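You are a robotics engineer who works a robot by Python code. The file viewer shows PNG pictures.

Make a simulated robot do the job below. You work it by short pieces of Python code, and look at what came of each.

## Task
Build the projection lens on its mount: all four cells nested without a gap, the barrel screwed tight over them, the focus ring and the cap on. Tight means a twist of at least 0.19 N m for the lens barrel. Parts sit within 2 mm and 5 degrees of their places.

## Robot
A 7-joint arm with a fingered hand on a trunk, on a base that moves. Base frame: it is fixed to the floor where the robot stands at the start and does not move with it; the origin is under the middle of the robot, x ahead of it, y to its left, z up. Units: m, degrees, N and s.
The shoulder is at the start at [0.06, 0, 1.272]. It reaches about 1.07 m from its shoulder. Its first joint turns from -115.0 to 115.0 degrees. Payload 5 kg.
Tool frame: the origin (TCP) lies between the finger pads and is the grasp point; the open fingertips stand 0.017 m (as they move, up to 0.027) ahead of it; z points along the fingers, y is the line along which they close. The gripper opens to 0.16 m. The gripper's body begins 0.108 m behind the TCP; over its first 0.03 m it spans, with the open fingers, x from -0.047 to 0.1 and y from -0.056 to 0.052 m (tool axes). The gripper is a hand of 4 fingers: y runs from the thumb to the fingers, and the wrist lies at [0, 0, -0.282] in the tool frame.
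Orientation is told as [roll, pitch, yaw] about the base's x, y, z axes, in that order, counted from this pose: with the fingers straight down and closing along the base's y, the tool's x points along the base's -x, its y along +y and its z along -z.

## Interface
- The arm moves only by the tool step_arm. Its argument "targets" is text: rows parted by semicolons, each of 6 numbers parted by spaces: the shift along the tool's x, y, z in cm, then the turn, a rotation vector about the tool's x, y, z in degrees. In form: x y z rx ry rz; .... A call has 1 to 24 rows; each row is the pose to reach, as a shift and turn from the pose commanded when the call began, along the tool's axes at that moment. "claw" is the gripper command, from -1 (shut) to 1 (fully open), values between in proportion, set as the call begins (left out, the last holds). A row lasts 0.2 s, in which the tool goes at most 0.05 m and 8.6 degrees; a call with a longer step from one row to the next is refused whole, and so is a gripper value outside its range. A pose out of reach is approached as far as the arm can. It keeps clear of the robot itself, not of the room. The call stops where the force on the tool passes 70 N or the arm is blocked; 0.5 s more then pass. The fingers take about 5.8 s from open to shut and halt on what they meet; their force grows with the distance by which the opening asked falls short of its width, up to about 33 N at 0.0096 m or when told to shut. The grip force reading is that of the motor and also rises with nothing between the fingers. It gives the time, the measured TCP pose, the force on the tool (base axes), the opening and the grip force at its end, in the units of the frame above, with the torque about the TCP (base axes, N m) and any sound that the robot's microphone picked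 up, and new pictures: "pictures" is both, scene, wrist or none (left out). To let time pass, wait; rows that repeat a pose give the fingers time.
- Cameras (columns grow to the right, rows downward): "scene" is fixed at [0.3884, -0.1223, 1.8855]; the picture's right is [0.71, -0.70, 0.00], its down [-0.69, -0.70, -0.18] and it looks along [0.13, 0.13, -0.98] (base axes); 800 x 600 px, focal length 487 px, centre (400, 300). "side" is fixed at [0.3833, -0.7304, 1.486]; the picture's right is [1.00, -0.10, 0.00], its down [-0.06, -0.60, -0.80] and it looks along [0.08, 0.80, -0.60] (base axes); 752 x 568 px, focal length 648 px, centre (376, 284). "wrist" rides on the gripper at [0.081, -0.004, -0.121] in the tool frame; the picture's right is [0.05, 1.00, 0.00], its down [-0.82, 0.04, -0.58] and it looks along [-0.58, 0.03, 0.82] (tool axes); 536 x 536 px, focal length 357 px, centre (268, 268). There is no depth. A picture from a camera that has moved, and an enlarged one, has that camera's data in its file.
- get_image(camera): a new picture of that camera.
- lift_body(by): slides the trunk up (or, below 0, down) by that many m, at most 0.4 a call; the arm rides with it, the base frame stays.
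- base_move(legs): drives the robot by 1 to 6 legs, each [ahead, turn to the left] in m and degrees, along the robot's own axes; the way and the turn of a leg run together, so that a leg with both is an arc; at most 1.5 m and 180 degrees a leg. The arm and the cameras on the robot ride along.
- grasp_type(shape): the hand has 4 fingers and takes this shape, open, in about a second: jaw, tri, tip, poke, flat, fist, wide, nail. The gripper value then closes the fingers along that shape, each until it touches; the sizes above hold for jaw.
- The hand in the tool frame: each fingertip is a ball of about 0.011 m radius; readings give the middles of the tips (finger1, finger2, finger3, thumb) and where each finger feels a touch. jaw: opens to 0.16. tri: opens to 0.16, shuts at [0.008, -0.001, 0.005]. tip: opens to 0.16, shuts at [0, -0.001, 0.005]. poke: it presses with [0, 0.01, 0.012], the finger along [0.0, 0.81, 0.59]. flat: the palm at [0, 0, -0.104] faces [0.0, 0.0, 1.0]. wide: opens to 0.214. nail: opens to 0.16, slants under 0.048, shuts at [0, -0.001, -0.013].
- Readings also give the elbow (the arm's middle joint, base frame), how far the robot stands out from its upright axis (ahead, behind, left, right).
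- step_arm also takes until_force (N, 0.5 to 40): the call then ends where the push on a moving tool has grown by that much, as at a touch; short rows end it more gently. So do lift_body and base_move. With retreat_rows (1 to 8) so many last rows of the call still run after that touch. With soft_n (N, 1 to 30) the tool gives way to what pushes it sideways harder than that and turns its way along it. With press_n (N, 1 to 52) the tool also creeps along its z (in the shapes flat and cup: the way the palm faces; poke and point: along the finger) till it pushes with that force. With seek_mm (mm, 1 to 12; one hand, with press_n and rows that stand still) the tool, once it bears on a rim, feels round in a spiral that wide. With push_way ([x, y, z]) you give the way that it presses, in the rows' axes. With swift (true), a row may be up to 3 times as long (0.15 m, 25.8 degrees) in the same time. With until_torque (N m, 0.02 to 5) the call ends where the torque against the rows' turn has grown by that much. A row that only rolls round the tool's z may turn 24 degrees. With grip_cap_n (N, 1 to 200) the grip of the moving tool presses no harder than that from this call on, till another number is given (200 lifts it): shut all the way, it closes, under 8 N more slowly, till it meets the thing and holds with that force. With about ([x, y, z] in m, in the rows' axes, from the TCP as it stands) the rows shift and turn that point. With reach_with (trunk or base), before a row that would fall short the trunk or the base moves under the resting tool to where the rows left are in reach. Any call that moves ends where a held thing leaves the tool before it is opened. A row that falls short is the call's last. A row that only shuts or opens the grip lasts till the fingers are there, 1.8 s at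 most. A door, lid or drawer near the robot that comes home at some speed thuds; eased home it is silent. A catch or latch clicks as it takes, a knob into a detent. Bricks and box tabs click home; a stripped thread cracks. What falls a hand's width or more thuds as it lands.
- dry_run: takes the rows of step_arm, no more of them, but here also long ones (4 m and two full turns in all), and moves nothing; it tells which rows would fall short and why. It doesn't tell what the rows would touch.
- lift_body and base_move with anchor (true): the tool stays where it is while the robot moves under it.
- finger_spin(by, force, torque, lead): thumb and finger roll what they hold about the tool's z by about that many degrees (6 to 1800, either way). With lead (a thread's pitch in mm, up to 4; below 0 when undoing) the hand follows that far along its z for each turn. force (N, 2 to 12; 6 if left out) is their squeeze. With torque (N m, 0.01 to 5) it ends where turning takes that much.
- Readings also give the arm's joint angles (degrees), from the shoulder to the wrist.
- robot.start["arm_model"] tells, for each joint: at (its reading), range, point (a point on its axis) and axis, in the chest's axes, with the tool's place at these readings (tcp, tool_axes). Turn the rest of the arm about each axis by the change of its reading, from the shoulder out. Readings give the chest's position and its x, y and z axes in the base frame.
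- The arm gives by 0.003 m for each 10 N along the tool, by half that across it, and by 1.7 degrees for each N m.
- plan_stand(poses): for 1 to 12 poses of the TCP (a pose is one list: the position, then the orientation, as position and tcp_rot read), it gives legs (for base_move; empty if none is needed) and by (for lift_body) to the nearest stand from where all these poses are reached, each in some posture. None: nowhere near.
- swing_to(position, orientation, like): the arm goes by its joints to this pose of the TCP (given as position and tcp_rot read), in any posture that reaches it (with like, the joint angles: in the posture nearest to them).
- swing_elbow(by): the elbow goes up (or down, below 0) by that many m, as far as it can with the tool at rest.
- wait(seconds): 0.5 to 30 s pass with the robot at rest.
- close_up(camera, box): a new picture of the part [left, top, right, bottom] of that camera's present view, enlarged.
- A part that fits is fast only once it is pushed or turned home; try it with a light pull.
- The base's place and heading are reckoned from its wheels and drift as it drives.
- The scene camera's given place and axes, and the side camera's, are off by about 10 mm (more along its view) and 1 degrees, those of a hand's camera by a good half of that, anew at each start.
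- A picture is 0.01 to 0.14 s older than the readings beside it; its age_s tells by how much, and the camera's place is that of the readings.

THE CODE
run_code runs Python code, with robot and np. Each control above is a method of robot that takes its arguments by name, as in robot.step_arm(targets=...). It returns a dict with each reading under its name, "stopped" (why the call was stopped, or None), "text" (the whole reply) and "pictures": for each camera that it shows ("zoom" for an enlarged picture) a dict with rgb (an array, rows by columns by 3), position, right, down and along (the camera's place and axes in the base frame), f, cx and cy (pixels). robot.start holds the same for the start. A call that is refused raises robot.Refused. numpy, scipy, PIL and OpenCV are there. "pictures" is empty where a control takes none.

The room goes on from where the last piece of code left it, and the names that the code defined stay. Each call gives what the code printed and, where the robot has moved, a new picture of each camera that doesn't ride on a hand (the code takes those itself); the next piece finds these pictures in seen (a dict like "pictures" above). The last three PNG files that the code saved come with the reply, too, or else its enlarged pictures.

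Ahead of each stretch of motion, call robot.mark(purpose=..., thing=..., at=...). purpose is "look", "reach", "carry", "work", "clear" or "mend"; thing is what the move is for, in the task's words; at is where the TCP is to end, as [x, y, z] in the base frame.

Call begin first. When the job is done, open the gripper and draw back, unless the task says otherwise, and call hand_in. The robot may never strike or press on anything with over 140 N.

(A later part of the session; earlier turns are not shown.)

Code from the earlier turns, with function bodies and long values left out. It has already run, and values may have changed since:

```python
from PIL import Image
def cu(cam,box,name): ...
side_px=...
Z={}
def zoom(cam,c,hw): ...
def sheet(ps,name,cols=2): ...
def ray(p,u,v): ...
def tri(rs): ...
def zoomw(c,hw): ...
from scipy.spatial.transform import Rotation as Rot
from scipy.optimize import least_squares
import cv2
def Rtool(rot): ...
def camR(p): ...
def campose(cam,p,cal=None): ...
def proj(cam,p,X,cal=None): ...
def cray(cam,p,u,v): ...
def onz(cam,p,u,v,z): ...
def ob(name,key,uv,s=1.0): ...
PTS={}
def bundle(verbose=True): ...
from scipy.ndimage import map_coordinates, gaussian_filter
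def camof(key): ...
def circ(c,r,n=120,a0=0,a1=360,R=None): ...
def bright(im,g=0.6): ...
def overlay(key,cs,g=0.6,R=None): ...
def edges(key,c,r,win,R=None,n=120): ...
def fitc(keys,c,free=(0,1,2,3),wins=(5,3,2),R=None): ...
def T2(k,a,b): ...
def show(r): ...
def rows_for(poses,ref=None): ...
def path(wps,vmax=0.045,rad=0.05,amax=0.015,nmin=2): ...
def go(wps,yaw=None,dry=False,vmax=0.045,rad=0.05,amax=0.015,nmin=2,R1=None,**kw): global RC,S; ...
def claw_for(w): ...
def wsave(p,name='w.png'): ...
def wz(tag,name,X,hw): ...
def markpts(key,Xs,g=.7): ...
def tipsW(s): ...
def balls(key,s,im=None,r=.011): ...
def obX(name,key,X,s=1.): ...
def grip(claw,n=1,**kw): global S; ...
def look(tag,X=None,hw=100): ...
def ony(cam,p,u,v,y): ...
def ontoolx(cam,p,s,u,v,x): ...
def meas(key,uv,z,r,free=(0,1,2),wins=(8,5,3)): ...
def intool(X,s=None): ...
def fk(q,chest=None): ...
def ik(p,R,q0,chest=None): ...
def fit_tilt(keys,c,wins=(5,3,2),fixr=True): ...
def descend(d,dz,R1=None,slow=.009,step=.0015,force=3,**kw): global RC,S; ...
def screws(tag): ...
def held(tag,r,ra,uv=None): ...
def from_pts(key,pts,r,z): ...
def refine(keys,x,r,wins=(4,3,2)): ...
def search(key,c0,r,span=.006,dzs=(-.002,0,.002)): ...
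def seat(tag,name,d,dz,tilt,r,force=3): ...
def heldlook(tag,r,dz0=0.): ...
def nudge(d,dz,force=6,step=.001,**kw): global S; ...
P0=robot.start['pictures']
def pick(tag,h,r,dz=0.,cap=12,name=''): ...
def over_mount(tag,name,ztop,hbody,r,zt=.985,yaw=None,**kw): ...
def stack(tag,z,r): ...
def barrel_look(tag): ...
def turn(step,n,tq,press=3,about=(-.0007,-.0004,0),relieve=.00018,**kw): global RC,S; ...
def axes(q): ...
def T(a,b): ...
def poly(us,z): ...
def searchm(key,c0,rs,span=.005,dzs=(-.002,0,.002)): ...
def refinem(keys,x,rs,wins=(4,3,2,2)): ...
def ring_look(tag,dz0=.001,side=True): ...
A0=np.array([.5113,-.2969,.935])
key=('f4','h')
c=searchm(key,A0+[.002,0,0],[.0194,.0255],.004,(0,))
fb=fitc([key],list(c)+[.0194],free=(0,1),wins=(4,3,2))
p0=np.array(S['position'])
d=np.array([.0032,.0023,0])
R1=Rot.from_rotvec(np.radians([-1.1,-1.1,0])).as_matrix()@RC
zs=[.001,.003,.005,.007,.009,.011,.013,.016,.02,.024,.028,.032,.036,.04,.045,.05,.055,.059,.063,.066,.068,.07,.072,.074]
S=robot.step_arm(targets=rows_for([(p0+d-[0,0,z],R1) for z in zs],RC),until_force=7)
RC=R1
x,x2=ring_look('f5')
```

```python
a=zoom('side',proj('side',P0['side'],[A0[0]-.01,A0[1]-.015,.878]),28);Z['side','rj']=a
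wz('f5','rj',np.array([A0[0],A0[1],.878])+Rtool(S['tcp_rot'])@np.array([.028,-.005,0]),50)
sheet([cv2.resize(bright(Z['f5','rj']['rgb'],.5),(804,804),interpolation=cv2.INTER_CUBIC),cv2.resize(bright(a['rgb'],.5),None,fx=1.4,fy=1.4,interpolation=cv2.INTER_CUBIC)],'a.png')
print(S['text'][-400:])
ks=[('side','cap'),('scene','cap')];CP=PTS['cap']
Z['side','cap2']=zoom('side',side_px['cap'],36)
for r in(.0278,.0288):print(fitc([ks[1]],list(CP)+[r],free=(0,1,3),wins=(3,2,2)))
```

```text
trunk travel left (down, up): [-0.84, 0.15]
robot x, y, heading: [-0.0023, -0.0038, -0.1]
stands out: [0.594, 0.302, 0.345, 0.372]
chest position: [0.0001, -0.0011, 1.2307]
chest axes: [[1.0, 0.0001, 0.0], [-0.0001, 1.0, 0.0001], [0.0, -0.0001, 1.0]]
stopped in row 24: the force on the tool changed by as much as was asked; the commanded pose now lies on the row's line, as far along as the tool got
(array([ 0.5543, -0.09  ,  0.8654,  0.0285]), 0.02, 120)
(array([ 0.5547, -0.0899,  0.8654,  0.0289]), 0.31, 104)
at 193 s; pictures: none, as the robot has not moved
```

View /workdir/runs/start0/a.png

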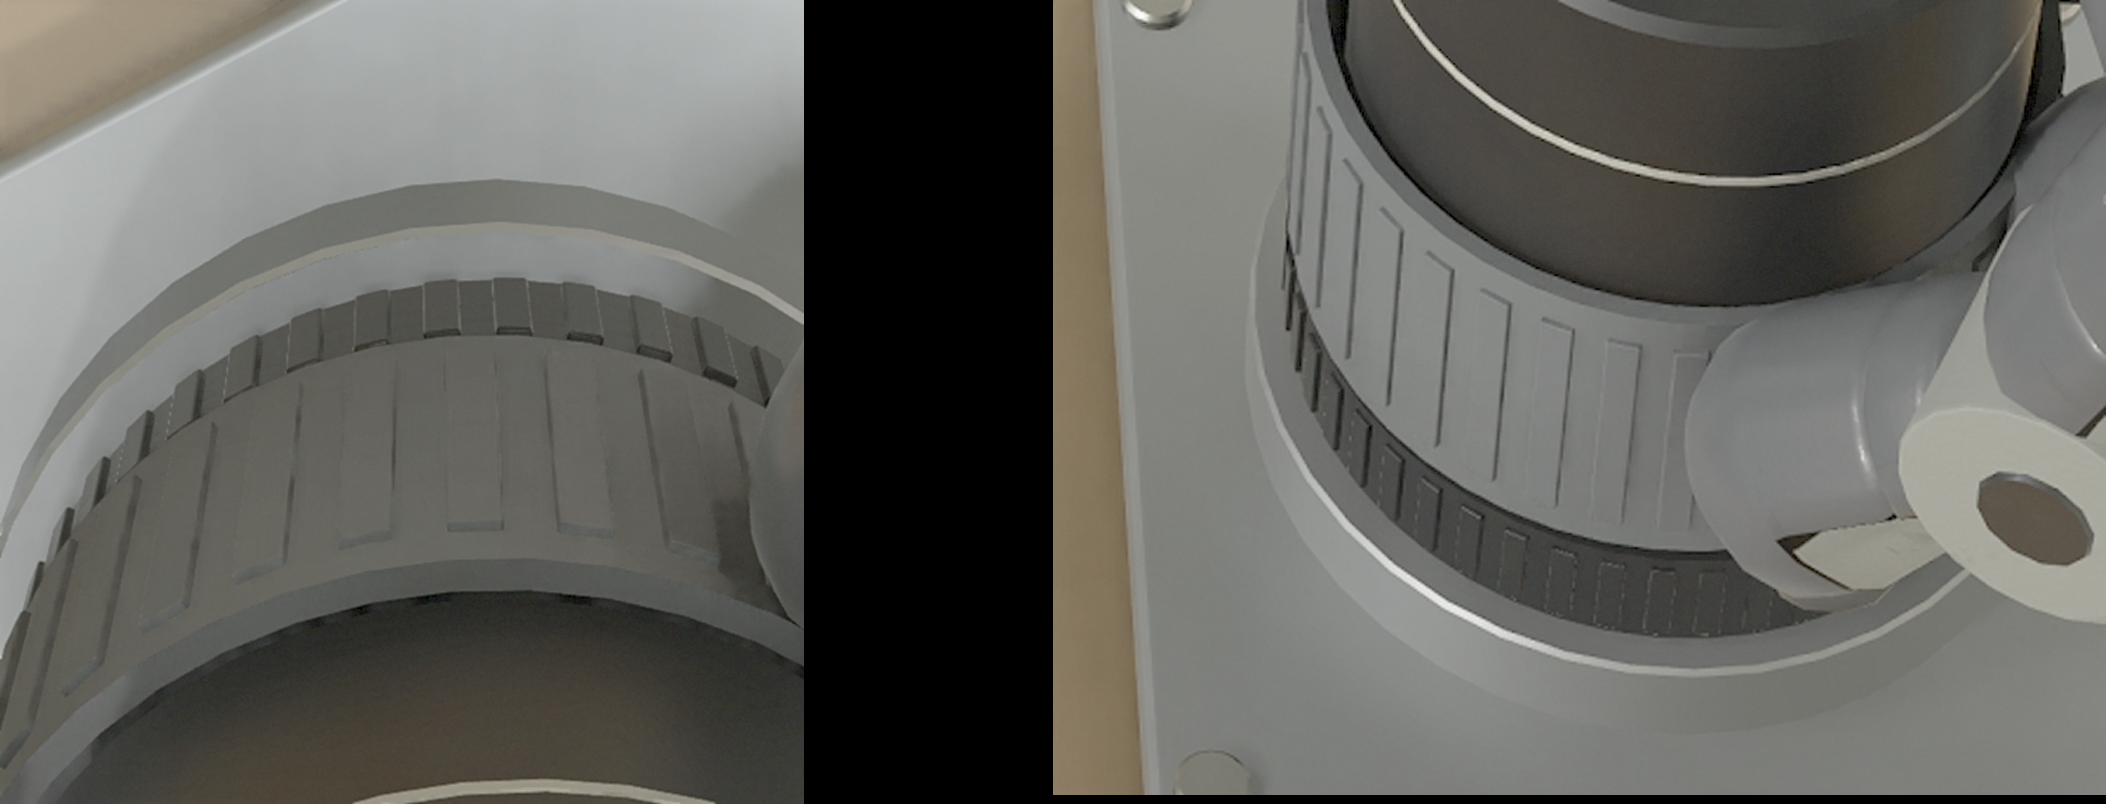

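```python
k=('scene','cap')
L=np.array([onz('scene',Z[k],*u,.855)[:2] for u in[(132,373),(105,335),(233,289),(205,255),(175,225),(432,122),(405,90),(532,42),(330,203),(300,160),(270,115)]]);print(L)
best=[]
for yaw in range(-150,-85,5):
    T_=(CP+np.array([[.03,.047,0],[0,.047,0],[-.03,.047,0],[0,-.049,0],[.03,.026,0],[.03,.036,0],[0,-.04,0]])@Rtool([0,0,yaw]).T)[:,:2]
    best.append((round(np.linalg.norm(T_[:,None]-L[None],axis=2).min(),4),yaw))
print(best);yc=max(best)[1]
robot.mark(purpose='clear',thing='focus ring',at=S['position'])
grip(claw_for(.073))
if not S.get('touch'):
    robot.mark(purpose='reach',thing='lens cap',at=[.5543,-.09,.869])
    p0=np.array(S['position'])
    RCAP=Rtool([0,0,yc])@Rot.from_rotvec([np.radians(-1.2),0,0]).as_matrix();print('thumb, finger dz',(RCAP@[0,-.04,0])[2],(RCAP@[0,.04,0])[2])
    go([[p0[0],p0[1],.985],[CP[0],CP[1],.975],[CP[0],CP[1],.90]],R1=RCAP,rad=.03,vmax=.04,amax=.012)
    look('c1',CP,130)
    Z['side','m6']=zoom('side',proj('side',P0['side'],[A0[0],A0[1],.9]),56)
    Image.fromarray(cv2.resize(bright(Z['side','m6']['rgb']),None,fx=1.5,fy=1.5,interpolation=cv2.INTER_CUBIC)).save('b.png')
```

```text
[[ 0.4932 -0.0539]
 [ 0.4954 -0.0421]
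 [ 0.5269 -0.0573]
 [ 0.5282 -0.046 ]
 [ 0.5283 -0.035 ]
 [ 0.5944 -0.0637]
 [ 0.5956 -0.0529]
 [ 0.628  -0.0677]
 [ 0.5605 -0.0595]
 [ 0.5632 -0.0462]
 [ 0.5662 -0.0325]]
[(np.float64(0.0023), -150), (np.float64(0.0043), -145), (np.float64(0.0027), -140), (np.float64(0.0048), -135), (np.float64(0.008), -130), (np.float64(0.0114), -125), (np.float64(0.0138), -120), (np.float64(0.0111), -115), (np.float64(0.0091), -110), (np.float64(0.0072), -105), (np.float64(0.0033), -100), (np.float64(0.0018), -95), (np.float64(0.0055), -90)]
{'stopped': None, 'time_s': 193.9, 'position': [0.5131, -0.2936, 0.9016], 'tcp_rot': [1.5, -0.3, -125.1], 'contact_force': [-0.2, -0.9, 0.4], 'mean force': [0.19, -0.85, 0.45], 'moment': [0.01, 0.01, 0.01], 'gripper_width': 0.0732, 'grasp_force': 0.1, 'shape': 'jaw', 'fingertips': [[0.029, 0.0457, 0.0051], [-0.0001, 0.0465, 0.0066], [-0.0301, 0.0469, 0.0061], [0.0003, -0.0494, 0.0038]], 'joint angles': [18.9, 43.0, -17.5, 105.8, 11.9, 38.3, -24.7], "joints allow a turn about the tool's z of": [250.0, -200.0], 'chest position': [0.0002, -0.001, 1.2307]}
thumb, finger dz -0.0008376967953342783 0.0008376967953342783
{'stopped': None, 'time_s': 196.6, 'position': [0.5544, -0.0909, 0.9001], 'tcp_rot': [1.0, -0.2, -120.2], 'contact_force': [-0.5, -0.8, -0.1], 'moment': [0.0, 0.02, 0.01], 'gripper_width': 0.0727, 'grasp_force': 0.1, 'shape': 'jaw', 'fingertips': [[0.0299, 0.0475, 0.005], [-0.0001, 0.0465, 0.0066], [-0.0301, 0.0469, 0.0061], [0.0003, -0.0494, 0.0038]], 'joint angles': [-2.7, 39.9, -15.3, 112.2, 10.3, 34.1, -4.3], "joints allow a turn about the tool's z of": [230.0, -220.0], 'chest position': [0.0002, -0.001, 1.2307]}
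at 197 s; pictures: scene, side, a.png, b.png
```

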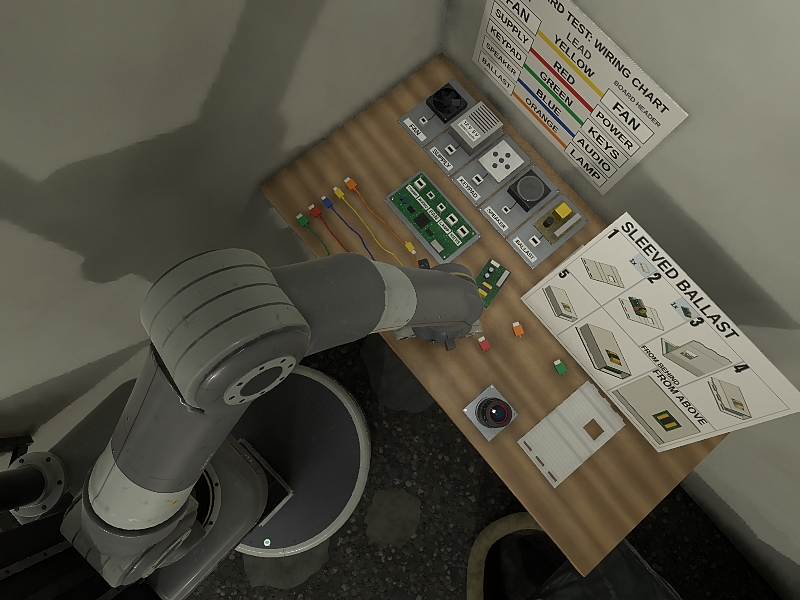

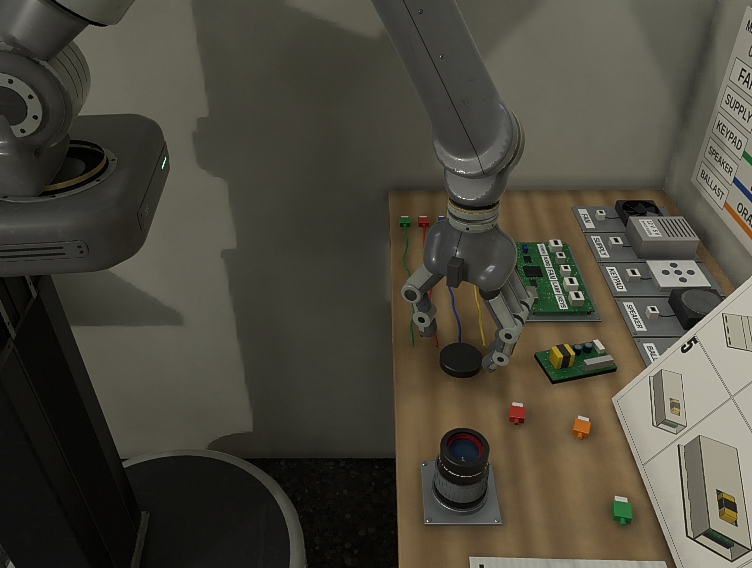

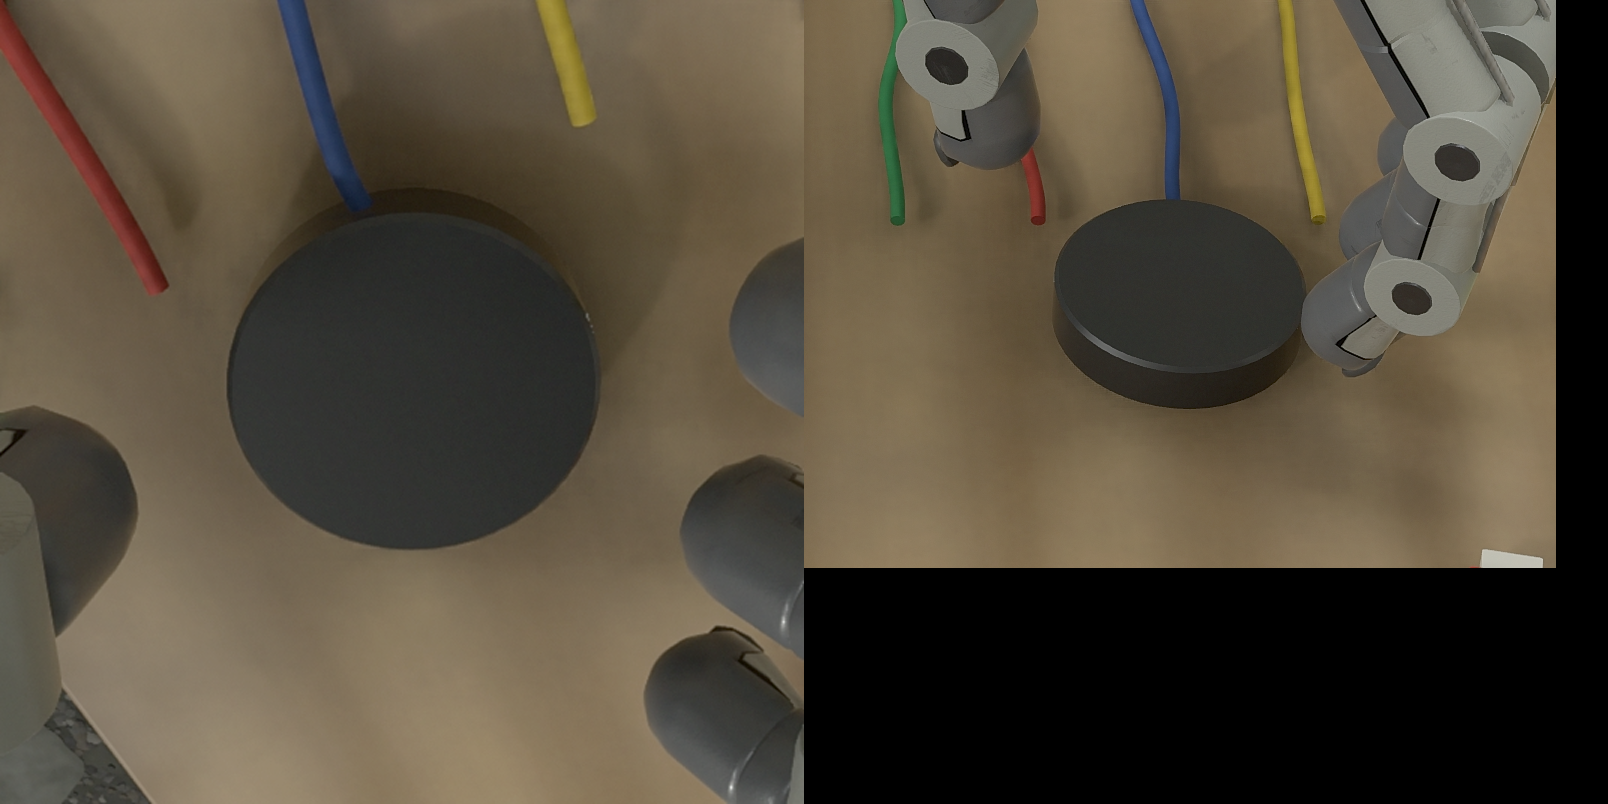

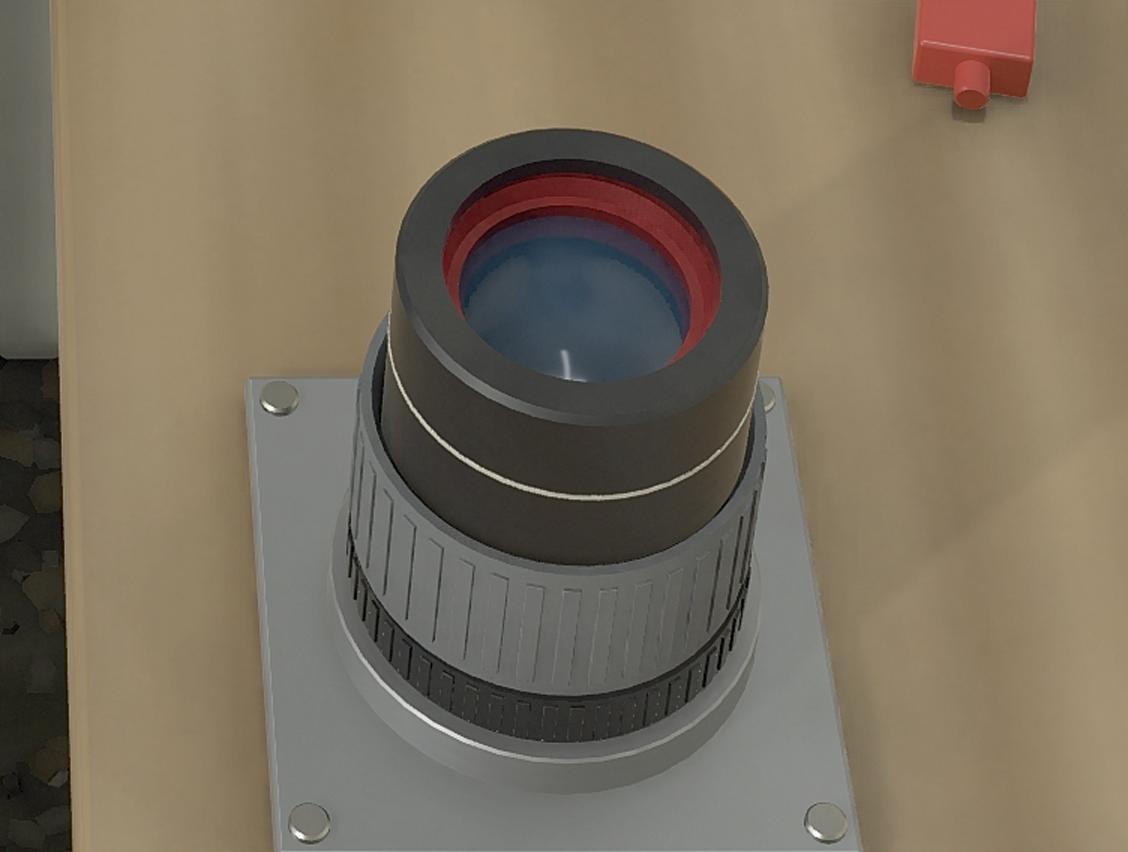

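```python
key=('c1','h');wz('c1','h',CP,80)
c=searchm(key,CP-[0,0,.001],[.0293],.005,(0,));f=fitc([key],list(c)+[.0293],free=(0,1,3),wins=(4,3,2));print(f,intool(f[0]))
tg=f[0][:3]+RC@np.array([-.0008,0,0]);p0=np.array(S['position']);d=(tg-p0)*[1,1,0];print(d)
robot.mark(purpose='reach',thing='lens cap',at=[float(tg[0]),float(tg[1]),.869])
descend(d,.035,slow=.008,step=.001,force=2.5)
look('c2')
```

```text
(array([ 0.5559, -0.0909,  0.8644,  0.0294]), 0.24, 120) [0.0009 0.0006 0.0357]
[ 0.0011 -0.0007 -0.    ]
{'stopped': "stopped in row 14: the force on the tool changed by as much as was asked; the commanded pose now lies on the row's line, as far along as the tool got", 'time_s': 199.8, 'position': [0.5556, -0.0917, 0.8686], 'tcp_rot': [0.9, -0.1, -120.2], 'contact_force': [0.1, -0.2, 1.5], 'moment': [0.05, 0.05, 0.02], 'gripper_width': 0.0725, 'grasp_force': 0.0, 'shape': 'jaw', 'fingertips': [[0.0299, 0.0475, 0.005], [-0.0001, 0.0465, 0.0066], [-0.0301, 0.0469, 0.0061], [0.0003, -0.0494, 0.0038]], 'touch': [None, None, None, [0.0029, -0.0548, 0.0174]], 'joint angles': [-1.1, 43.7, -13.5, 111.4, 12.6, 30.4, -4.4], "joints allow a turn about the tool's z of": [230.0, -220.0], 'chest position': [0.0002, -0.001, 1.2307], 'stopped in row 14': "the force on the tool changed by as much as was asked; the commanded pose now lies on the row's line, as far along as the tool got"}
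at 200 s; pictures: scene, side, a.png
```

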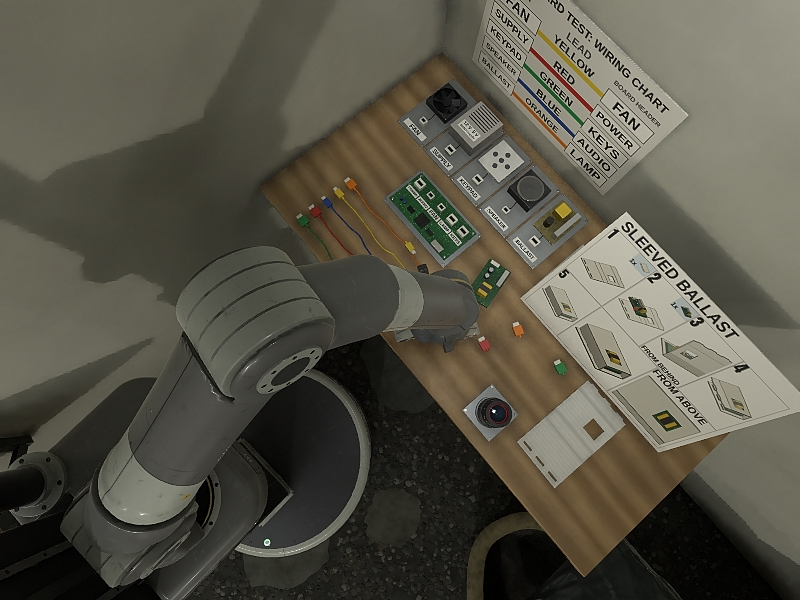

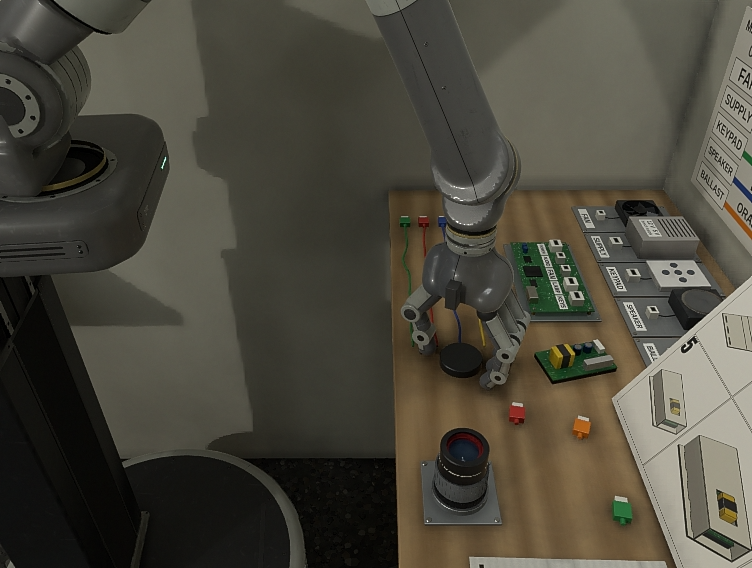

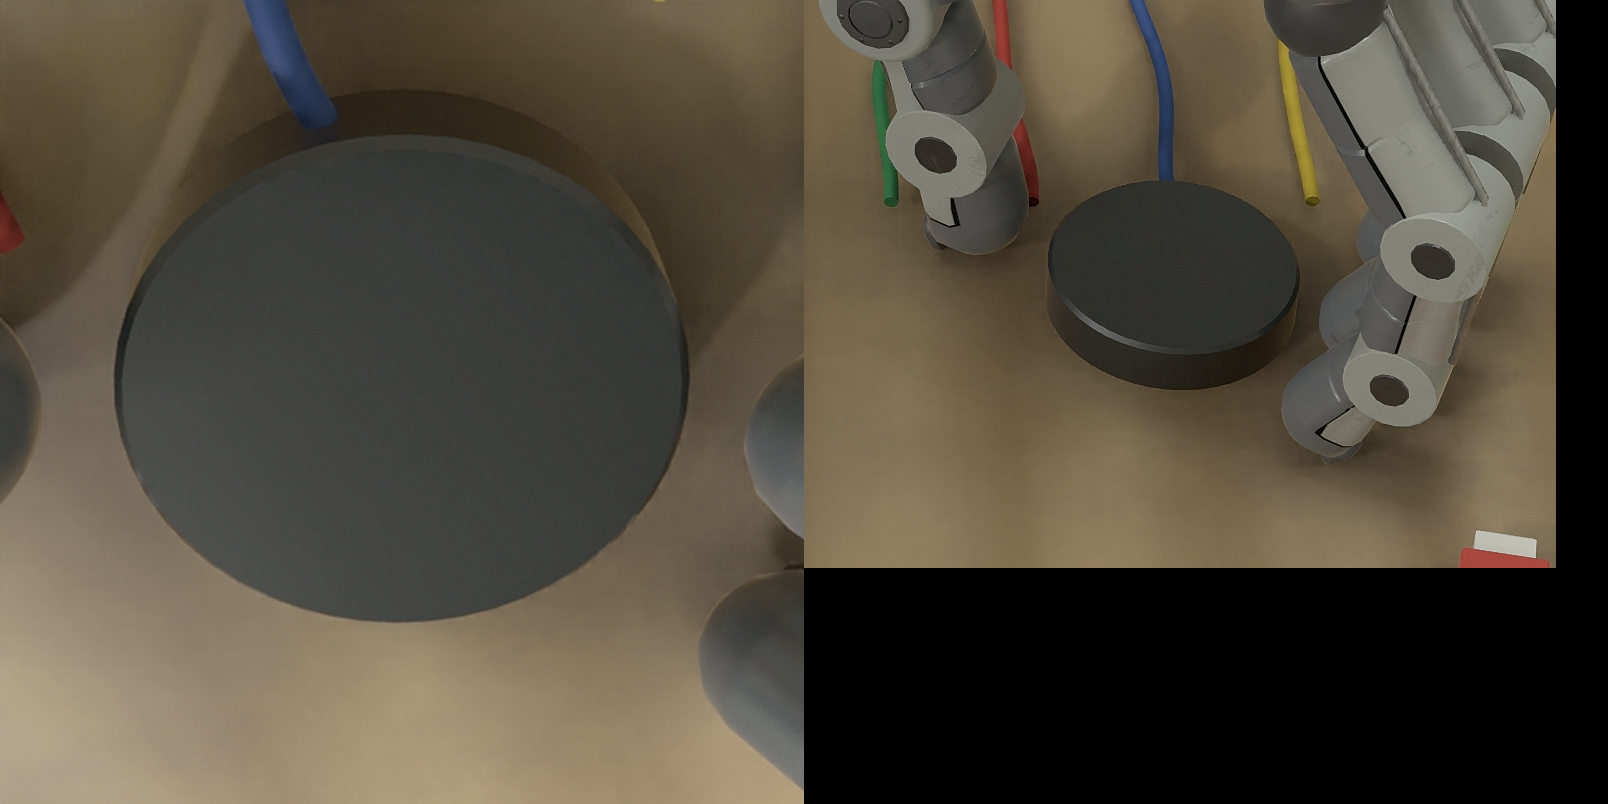

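```python
grip(-1,grip_cap_n=9)
CR=[.0284]
def cap_look(tag,dz0=-.003,side=True):
    look(tag,np.array(S['position'])-[0,0,.02],150);key=(tag,'h');c0=np.array(S['position'])+[0,0,dz0];wz(tag,'h',c0,105)
    x,R=refinem([key],np.r_[searchm(key,c0-[0,0,.001],[.0294]),0,0],[.0294],(5,4,3,3,2,2))
    ks=('side',tag);x2,R2=refinem([ks],np.r_[searchm(ks,x[:3],[.0294],.004,(0,)),x[3:5]],[.0294],(3,2,2))
    mdl=lambda x,R:[list(x[:3])+[.0294],list(x[:3]-R[:,2]*.012)+[.0294]]
    sheet([cv2.resize(overlay((tag,'z'),mdl(x,R),R=R),(804,804)),overlay(ks,mdl(x2,R2),R=R2)],'a.png')
    return x,x2
x,x2=cap_look('c3')
```

```text
{'stopped': None, 'time_s': 202.5, 'position': [0.5554, -0.0915, 0.8687], 'tcp_rot': [0.9, -0.1, -120.2], 'contact_force': [-0.2, -0.5, 1.5], 'mean force': [-0.17, 0.16, 1.39], 'moment': [0.04, 0.05, 0.0], 'gripper_width': 0.0448, 'grasp_force': 9.1, 'shape': 'jaw', 'fingertips': [[0.03, 0.0227, 0.0058], [-0.0003, 0.0363, 0.0062], [-0.0306, 0.0194, 0.0059], [-0.0004, -0.0416, 0.0036]], 'touch': [[0.0246, 0.0172, 0.007], [0.0005, 0.0284, 0.0073], [-0.023, 0.0139, 0.0065], [0.0011, -0.033, 0.0074]], 'joint angles': [-1.1, 43.7, -13.5, 111.4, 12.5, 30.4, -4.5], "joints allow a turn about the tool's z of": [230.0, -220.0], 'chest position': [0.0001, -0.0009, 1.2307]}
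[('c3', 'h')] [ 0.5541 -0.0895  0.8634] tilt [-0.3  0.5] 0.24 85 tool [ 0.001  -0.0022  0.0053]
[('side', 'c3')] [ 0.5527 -0.0876  0.8639] tilt [ 0.3 -0.2] 0.23 79 tool [ 0.002  -0.0044  0.0048]
at 203 s; pictures: scene, side, a.png
```

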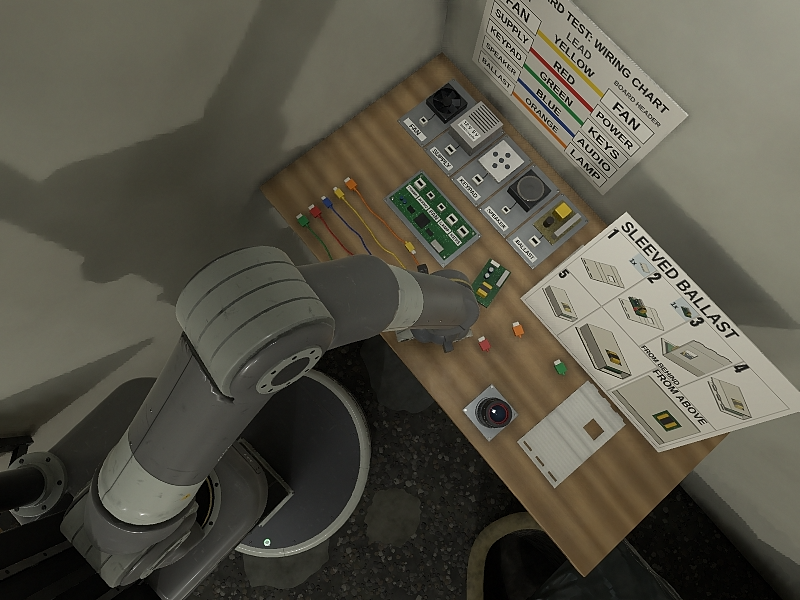

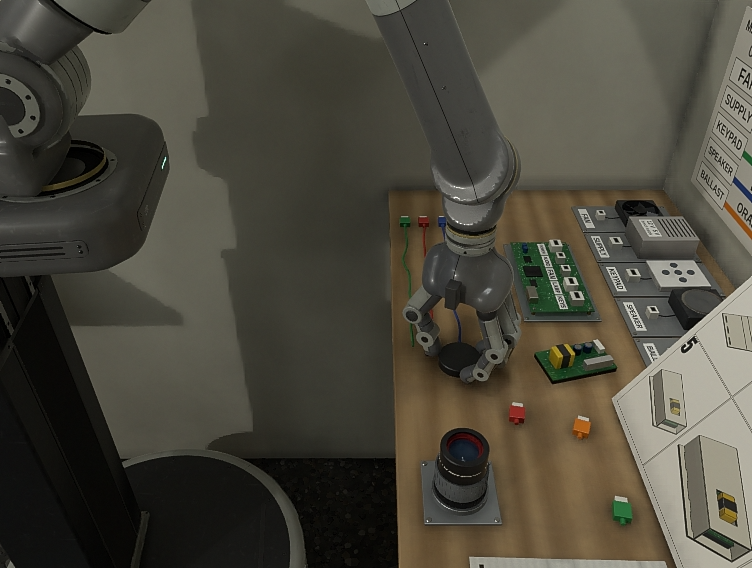

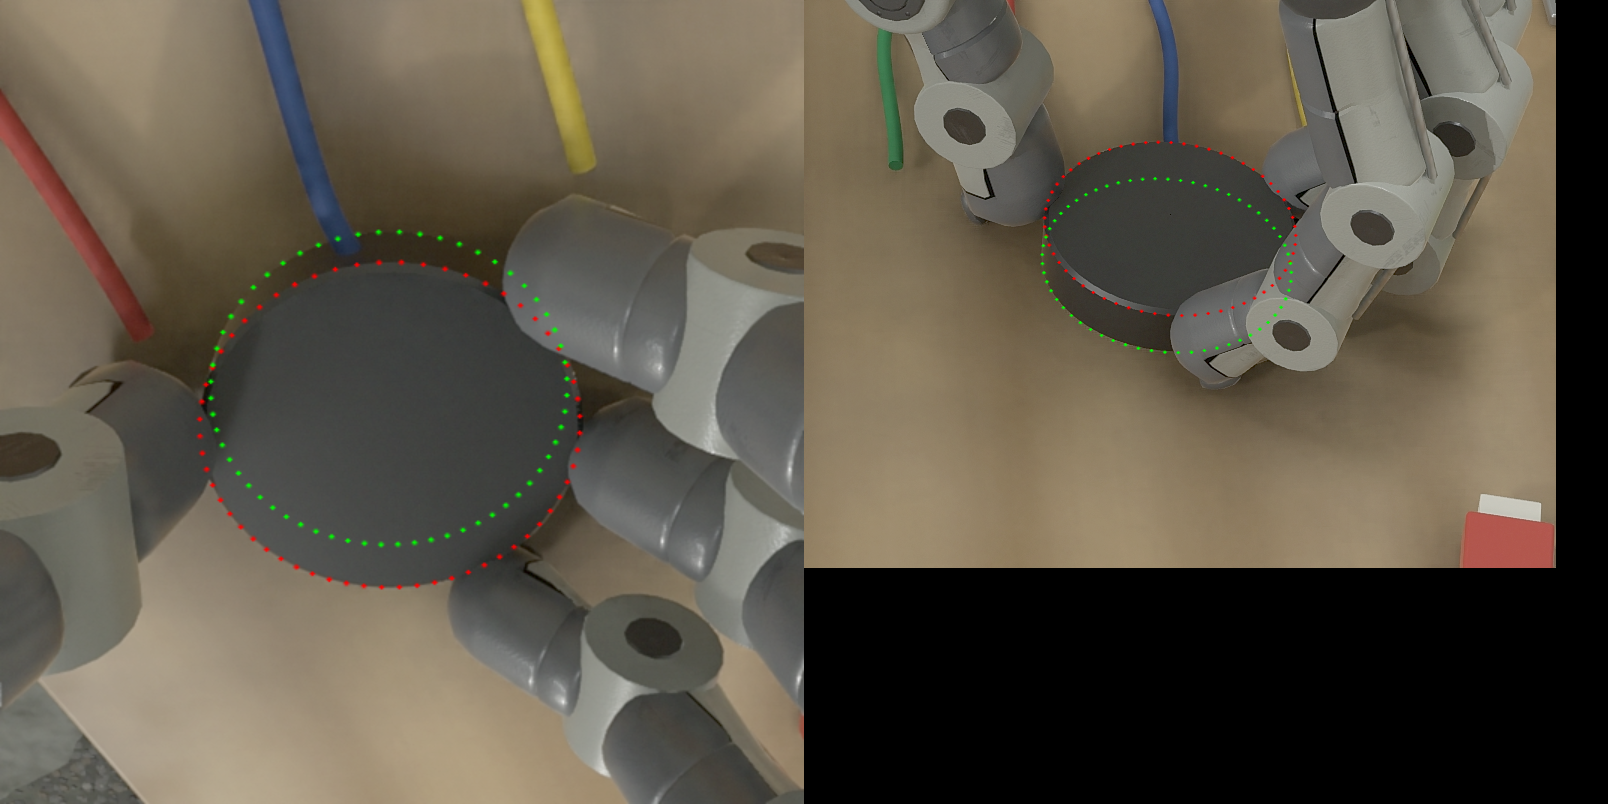

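```python
robot.mark(purpose='carry',thing='lens cap',at=[.5135,-.2985,.941])
p0=np.array(S['position']);it0=intool(x)
go([p0+[0,0,.014]],vmax=.006,amax=.003)
x,x2=cap_look('c4');it=intool(x);print(it-it0)
if S.get('touch') and all(S['touch']) and abs(it[2]-it0[2])<.0015 and np.abs(x[3:5]).max()<.06:
    off=RC@np.array([it[0]-.0005,it[1],0]);t=A0-off
    go([[p0[0],p0[1],.98],[t[0],t[1],.98],[t[0],t[1],.961]],vmax=.035,amax=.01,rad=.03)
    x,x2=cap_look('c5')
```

```text
{'stopped': None, 'time_s': 203.7, 'position': [0.5548, -0.0913, 0.882], 'tcp_rot': [1.1, -0.1, -120.1], 'contact_force': [0.2, 0.1, -0.4], 'moment': [-0.02, 0.0, 0.01], 'gripper_width': 0.0444, 'grasp_force': 9.1, 'shape': 'jaw', 'fingertips': [[0.03, 0.0227, 0.0058], [-0.0003, 0.0363, 0.0062], [-0.0306, 0.0194, 0.0059], [-0.0004, -0.0416, 0.0036]], 'touch': [[0.0243, 0.017, 0.0071], [-0.0003, 0.0279, 0.0074], [-0.0226, 0.0154, 0.007], [-0.0008, -0.0313, 0.006]], 'joint angles': [-1.6, 42.1, -14.1, 111.7, 11.7, 31.8, -4.4], "joints allow a turn about the tool's z of": [230.0, -220.0], 'chest position': [0.0002, -0.001, 1.2307]}
[('c4', 'h')] [ 0.5564 -0.0898  0.8768] tilt [-0.1 -0.3] 0.2 88 tool [0.0021 0.0005 0.0052]
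[('side', 'c4')] [ 0.5538 -0.0894  0.8774] tilt [-0.1 -0.2] 0.22 76 tool [ 0.0012 -0.0019  0.0046]
[ 0.0011  0.0028 -0.0001]
{'stopped': None, 'time_s': 206.6, 'position': [0.5094, -0.2991, 0.9614], 'tcp_rot': [1.0, -0.2, -120.2], 'contact_force': [-0.2, 0.3, 0.2], 'moment': [0.01, -0.01, 0.0], 'gripper_width': 0.0444, 'grasp_force': 9.0, 'shape': 'jaw', 'fingertips': [[0.03, 0.0227, 0.0058], [-0.0003, 0.0363, 0.0062], [-0.0306, 0.0194, 0.0059], [-0.0004, -0.0416, 0.0036]], 'touch': [[0.0241, 0.0168, 0.007], [0.0, 0.0275, 0.0072], [-0.0232, 0.0155, 0.0075], [0.0001, -0.0314, 0.0062]], 'joint angles': [19.5, 36.6, -17.8, 105.7, 4.8, 45.6, -28.5], "joints allow a turn about the tool's z of": [280.0, -190.0], 'chest position': [0.0002, -0.001, 1.2307]}
[('c5', 'h')] [ 0.5085 -0.297   0.9574] tilt [-0. -0.] 0.22 88 tool [ 0.0014 -0.0019  0.0039]
[('side', 'c5')] [ 0.5069 -0.2969  0.9576] tilt [-0.2  0. ] 0.17 79 tool [ 0.0006 -0.0033  0.0037]
at 207 s; pictures: scene, side, a.png
```

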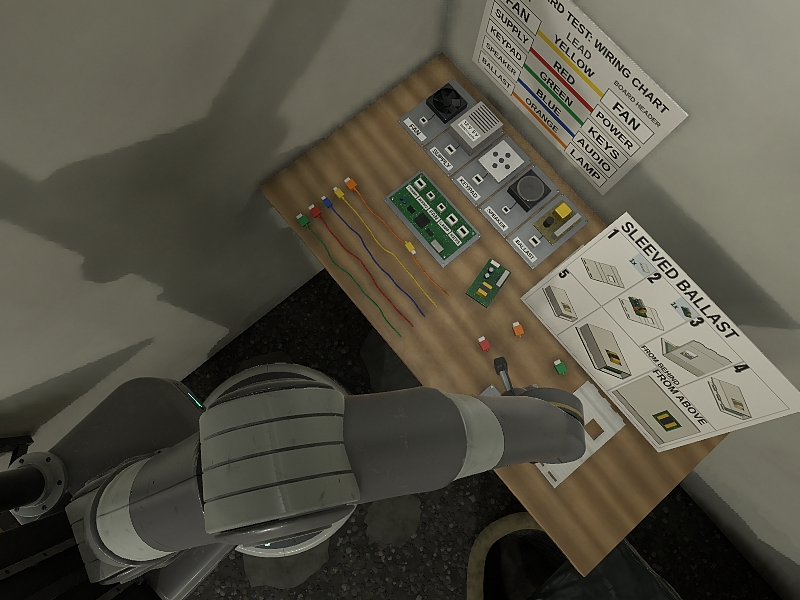

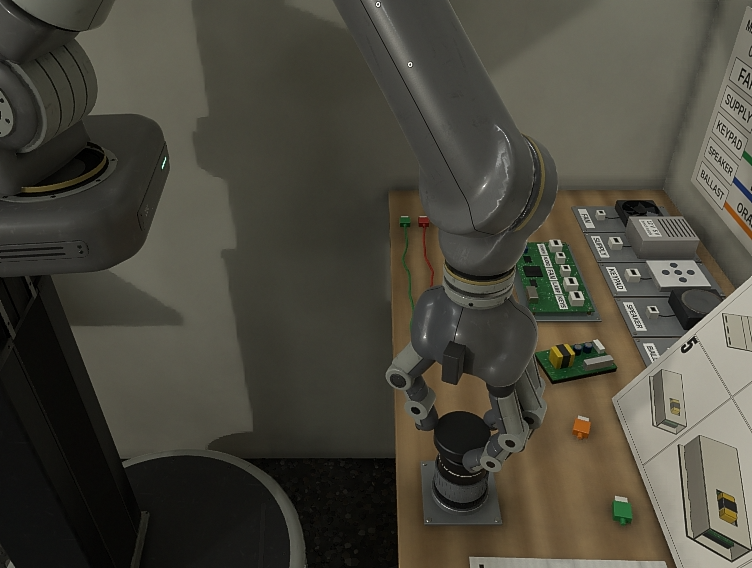

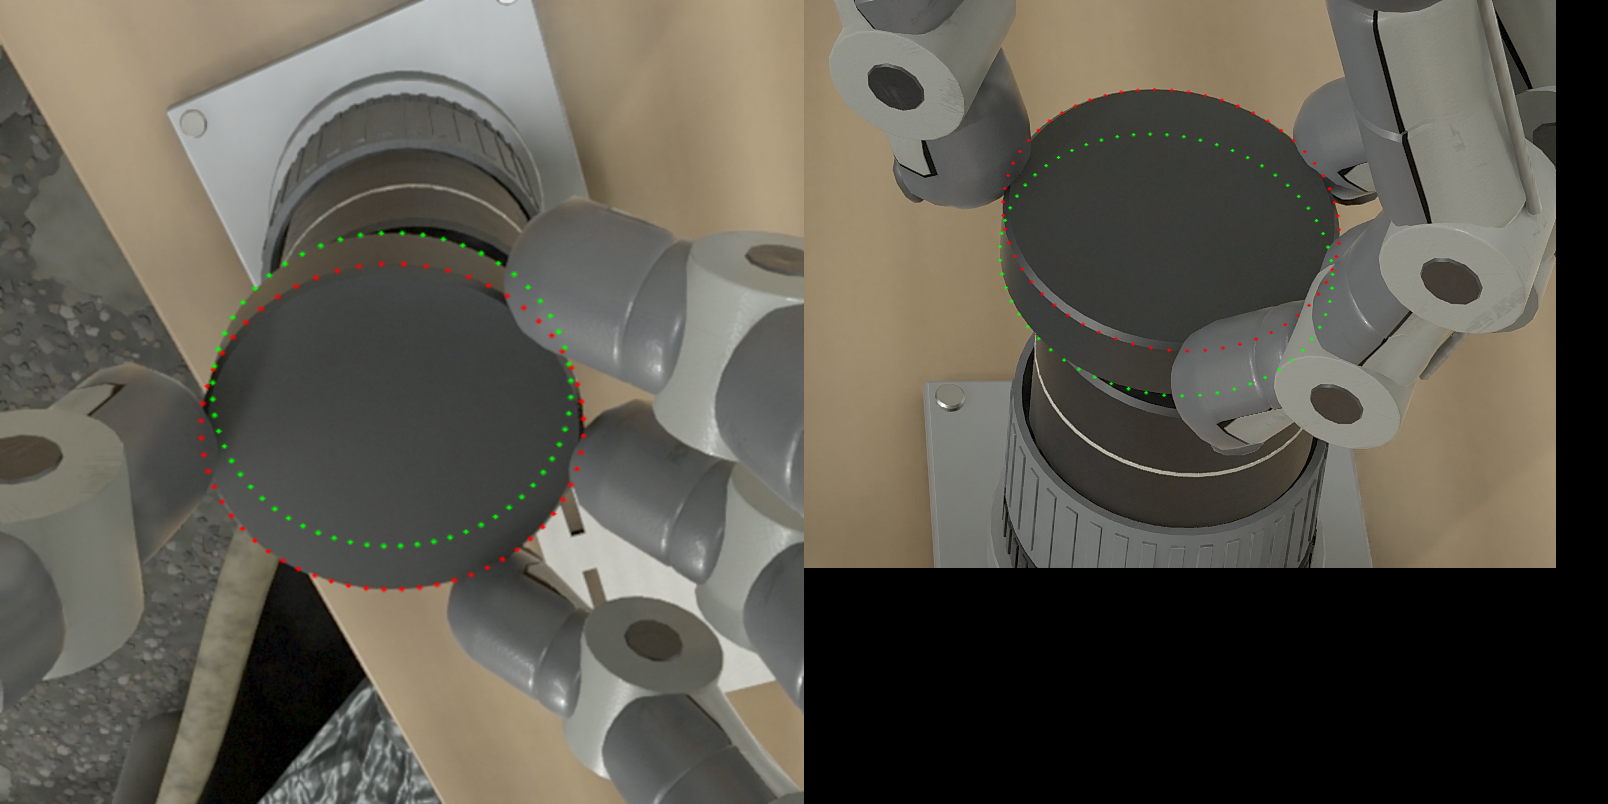

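```python
wz('c5','wl',A0+[0,0,-.017]+RC@np.array([.02,0,0]),70);key=('c5','wl');p=Z[key]
g=gaussian_filter(np.asarray(p['rgb']).astype(float).mean(-1),1)
U=proj('wrist',p,np.array([A0+[.0018,.0005,-.0167]+RC@np.array([np.cos(a),np.sin(a),0])*.0259*[1,1,0] for a in np.radians(np.arange(-55,46,3))]))
pts=[]
for u in U:
    i=int(u[0]);vs=np.arange(int(u[1])-12,int(u[1])+13);j=vs[np.argmax(2*g[vs,i]-g[vs-5,i]-g[vs+5,i])];pts.append((i+.5,j+.5))
P=np.array([onz('wrist',p,*u,.9183)[:2] for u in pts]);s=least_squares(lambda c:np.linalg.norm(P-c,axis=1)-.0259,A0[:2],loss='cauchy',f_scale=.0002,x_scale=.001);print(s.x,np.median(abs(s.fun)))
print('wrist offset',s.x-x[:2],'side offset',A0[:2]-x2[:2])
im=bright(p['rgb']).copy()
for u in pts:cv2.circle(im,(int(u[0]),int(u[1])),1,(255,0,0),-1)
Image.fromarray(im).save('a.png')
```

```text
[ 0.513  -0.2972] 3.865314135550503e-05
wrist offset [ 0.0044 -0.0002] side offset [0.0044 0.    ]
at 207 s; pictures: a.png
```

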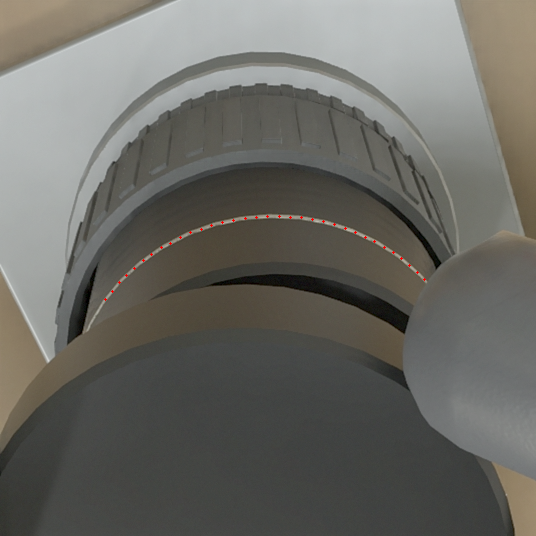

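```python
p0=np.array(S['position']);d=np.array([.0044,-.0001,0])
robot.mark(purpose='carry',thing='lens cap',at=(p0+d-[0,0,.0205]).round(4).tolist())
zs=[.001,.003,.005,.0065,.008,.0095,.011,.0125,.014,.0155,.017,.0185,.02,.021,.022,.023,.024,.025,.026]
S=robot.step_arm(targets=rows_for([(p0+d*min(1,(i+1)/2)-[0,0,z],RC) for i,z in enumerate(zs)],RC),until_force=6);show(S)
x,x2=cap_look('c6')
print(fitc([('side','c6')],[A0[0],A0[1],x2[2],.0294],free=(0,2),wins=(4,3,2)))
```

```text
{'stopped': "stopped in row 16: the force on the tool changed by as much as was asked; the commanded pose now lies on the row's line, as far along as the tool got", 'time_s': 210.4, 'position': [0.5131, -0.299, 0.9428], 'tcp_rot': [1.0, 0.0, -120.3], 'contact_force': [-1.7, -0.9, 3.4], 'moment': [0.02, -0.07, 0.02], 'gripper_width': 0.0444, 'grasp_force': 8.9, 'shape': 'jaw', 'fingertips': [[0.0298, 0.0211, 0.0063], [0.0002, 0.0359, 0.006], [-0.0306, 0.0194, 0.0059], [-0.0004, -0.0416, 0.0036]], 'touch': [[0.0249, 0.0155, 0.0097], [-0.0014, 0.0271, 0.0084], [-0.0229, 0.0149, 0.0074], [0.0004, -0.0313, 0.0057]], 'joint angles': [20.0, 38.8, -16.9, 105.0, 6.1, 43.7, -28.1], "joints allow a turn about the tool's z of": [280.0, -190.0], 'chest position': [-0.0001, -0.001, 1.2307], 'stopped in row 16': "the force on the tool changed by as much as was asked; the commanded pose now lies on the row's line, as far along as the tool got"}
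[('c6', 'h')] [ 0.5137 -0.2963  0.9381] tilt [-1.6  3.5] 0.23 87 tool [ 0.0026 -0.0009  0.0047]
[('side', 'c6')] [ 0.5125 -0.2915  0.9303] tilt [2.7 1.4] 0.29 41 tool [ 0.0062 -0.0046  0.0125]
(array([ 0.5114, -0.2969,  0.9291,  0.0294]), 0.27, 28)
at 210 s; pictures: scene, side, a.png
```

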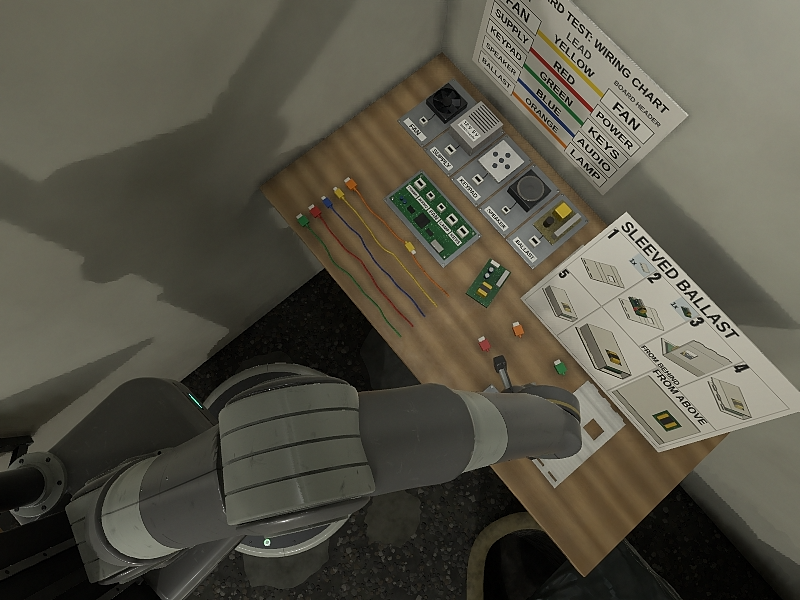

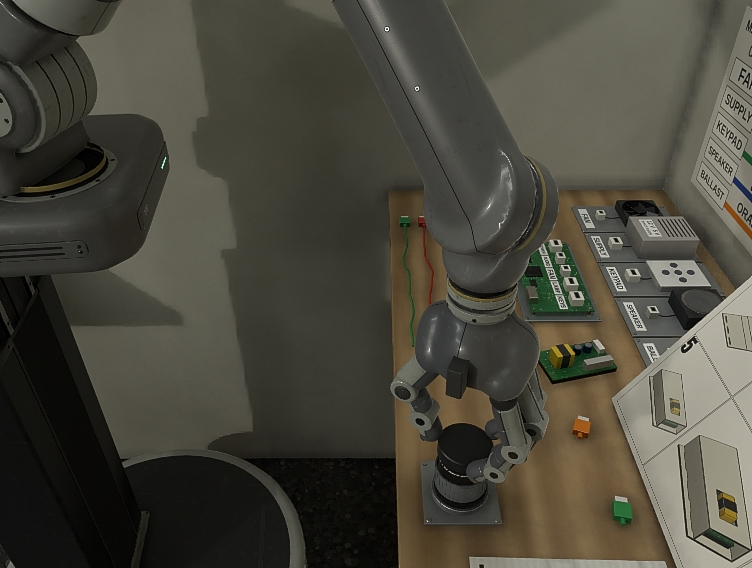

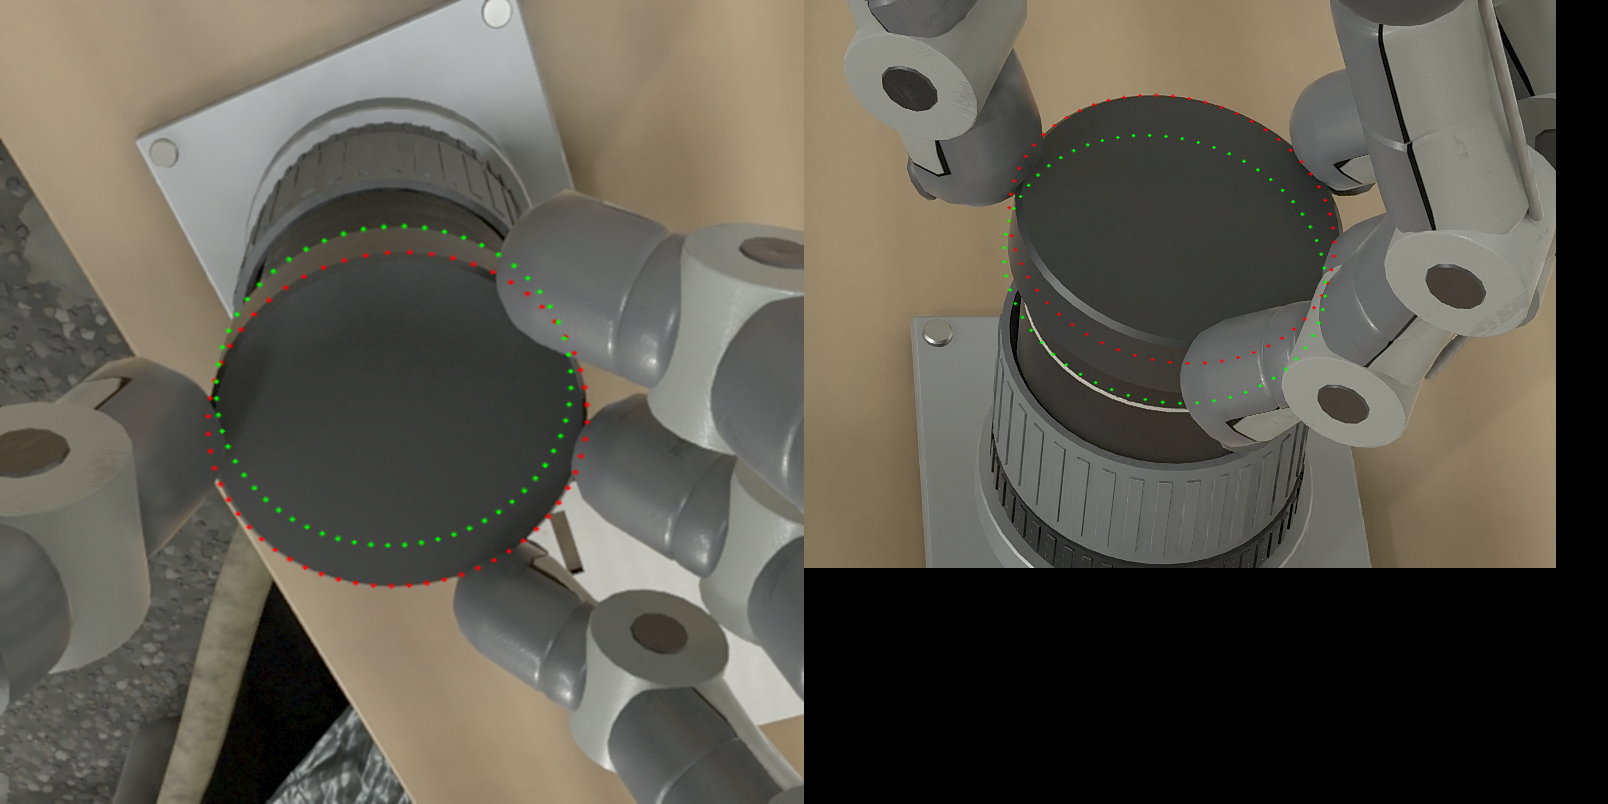

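```python
print(S['text'][-300:])
ks=('side','c6')
x0=from_pts(ks,[(214,230),(240,285),(290,325),(340,343),(260,118),(350,95),(450,120),(535,215)],.0294,.938);print(x0[:3],np.degrees(x0[3:]))
x2,R2=refinem([ks],np.r_[.5118,-.2965,.9385,x[3:5]],[.0294],(6,5,4,3,2,2))
Z['side','c6b']=zoom('side',proj('side',P0['side'],A0),36)
Image.fromarray(cv2.resize(overlay(('side','c6b'),[list(x2[:3])+[.0294],list(x2[:3]-R2[:,2]*.012)+[.0294]],R=R2,g=.45),None,fx=2,fy=2,interpolation=cv2.INTER_CUBIC)).save('b.png')
```

```text
nds out: [0.596, 0.302, 0.345, 0.371]
chest position: [-0.0001, -0.001, 1.2307]
chest axes: [[1.0, 0.0, 0.0002], [0.0, 1.0, 0.0], [-0.0002, 0.0, 1.0]]
stopped in row 16: the force on the tool changed by as much as was asked; the commanded pose now lies on the row's line, as far along as the tool got
[ 0.5117 -0.2969  0.9386] [-1.1813  2.7728]
[('side', 'c6')] [ 0.5119 -0.2976  0.9396] tilt [-1.7  4.1] 0.23 79 tool [ 0.0006 -0.0018  0.0032]
at 210 s; pictures: b.png
```

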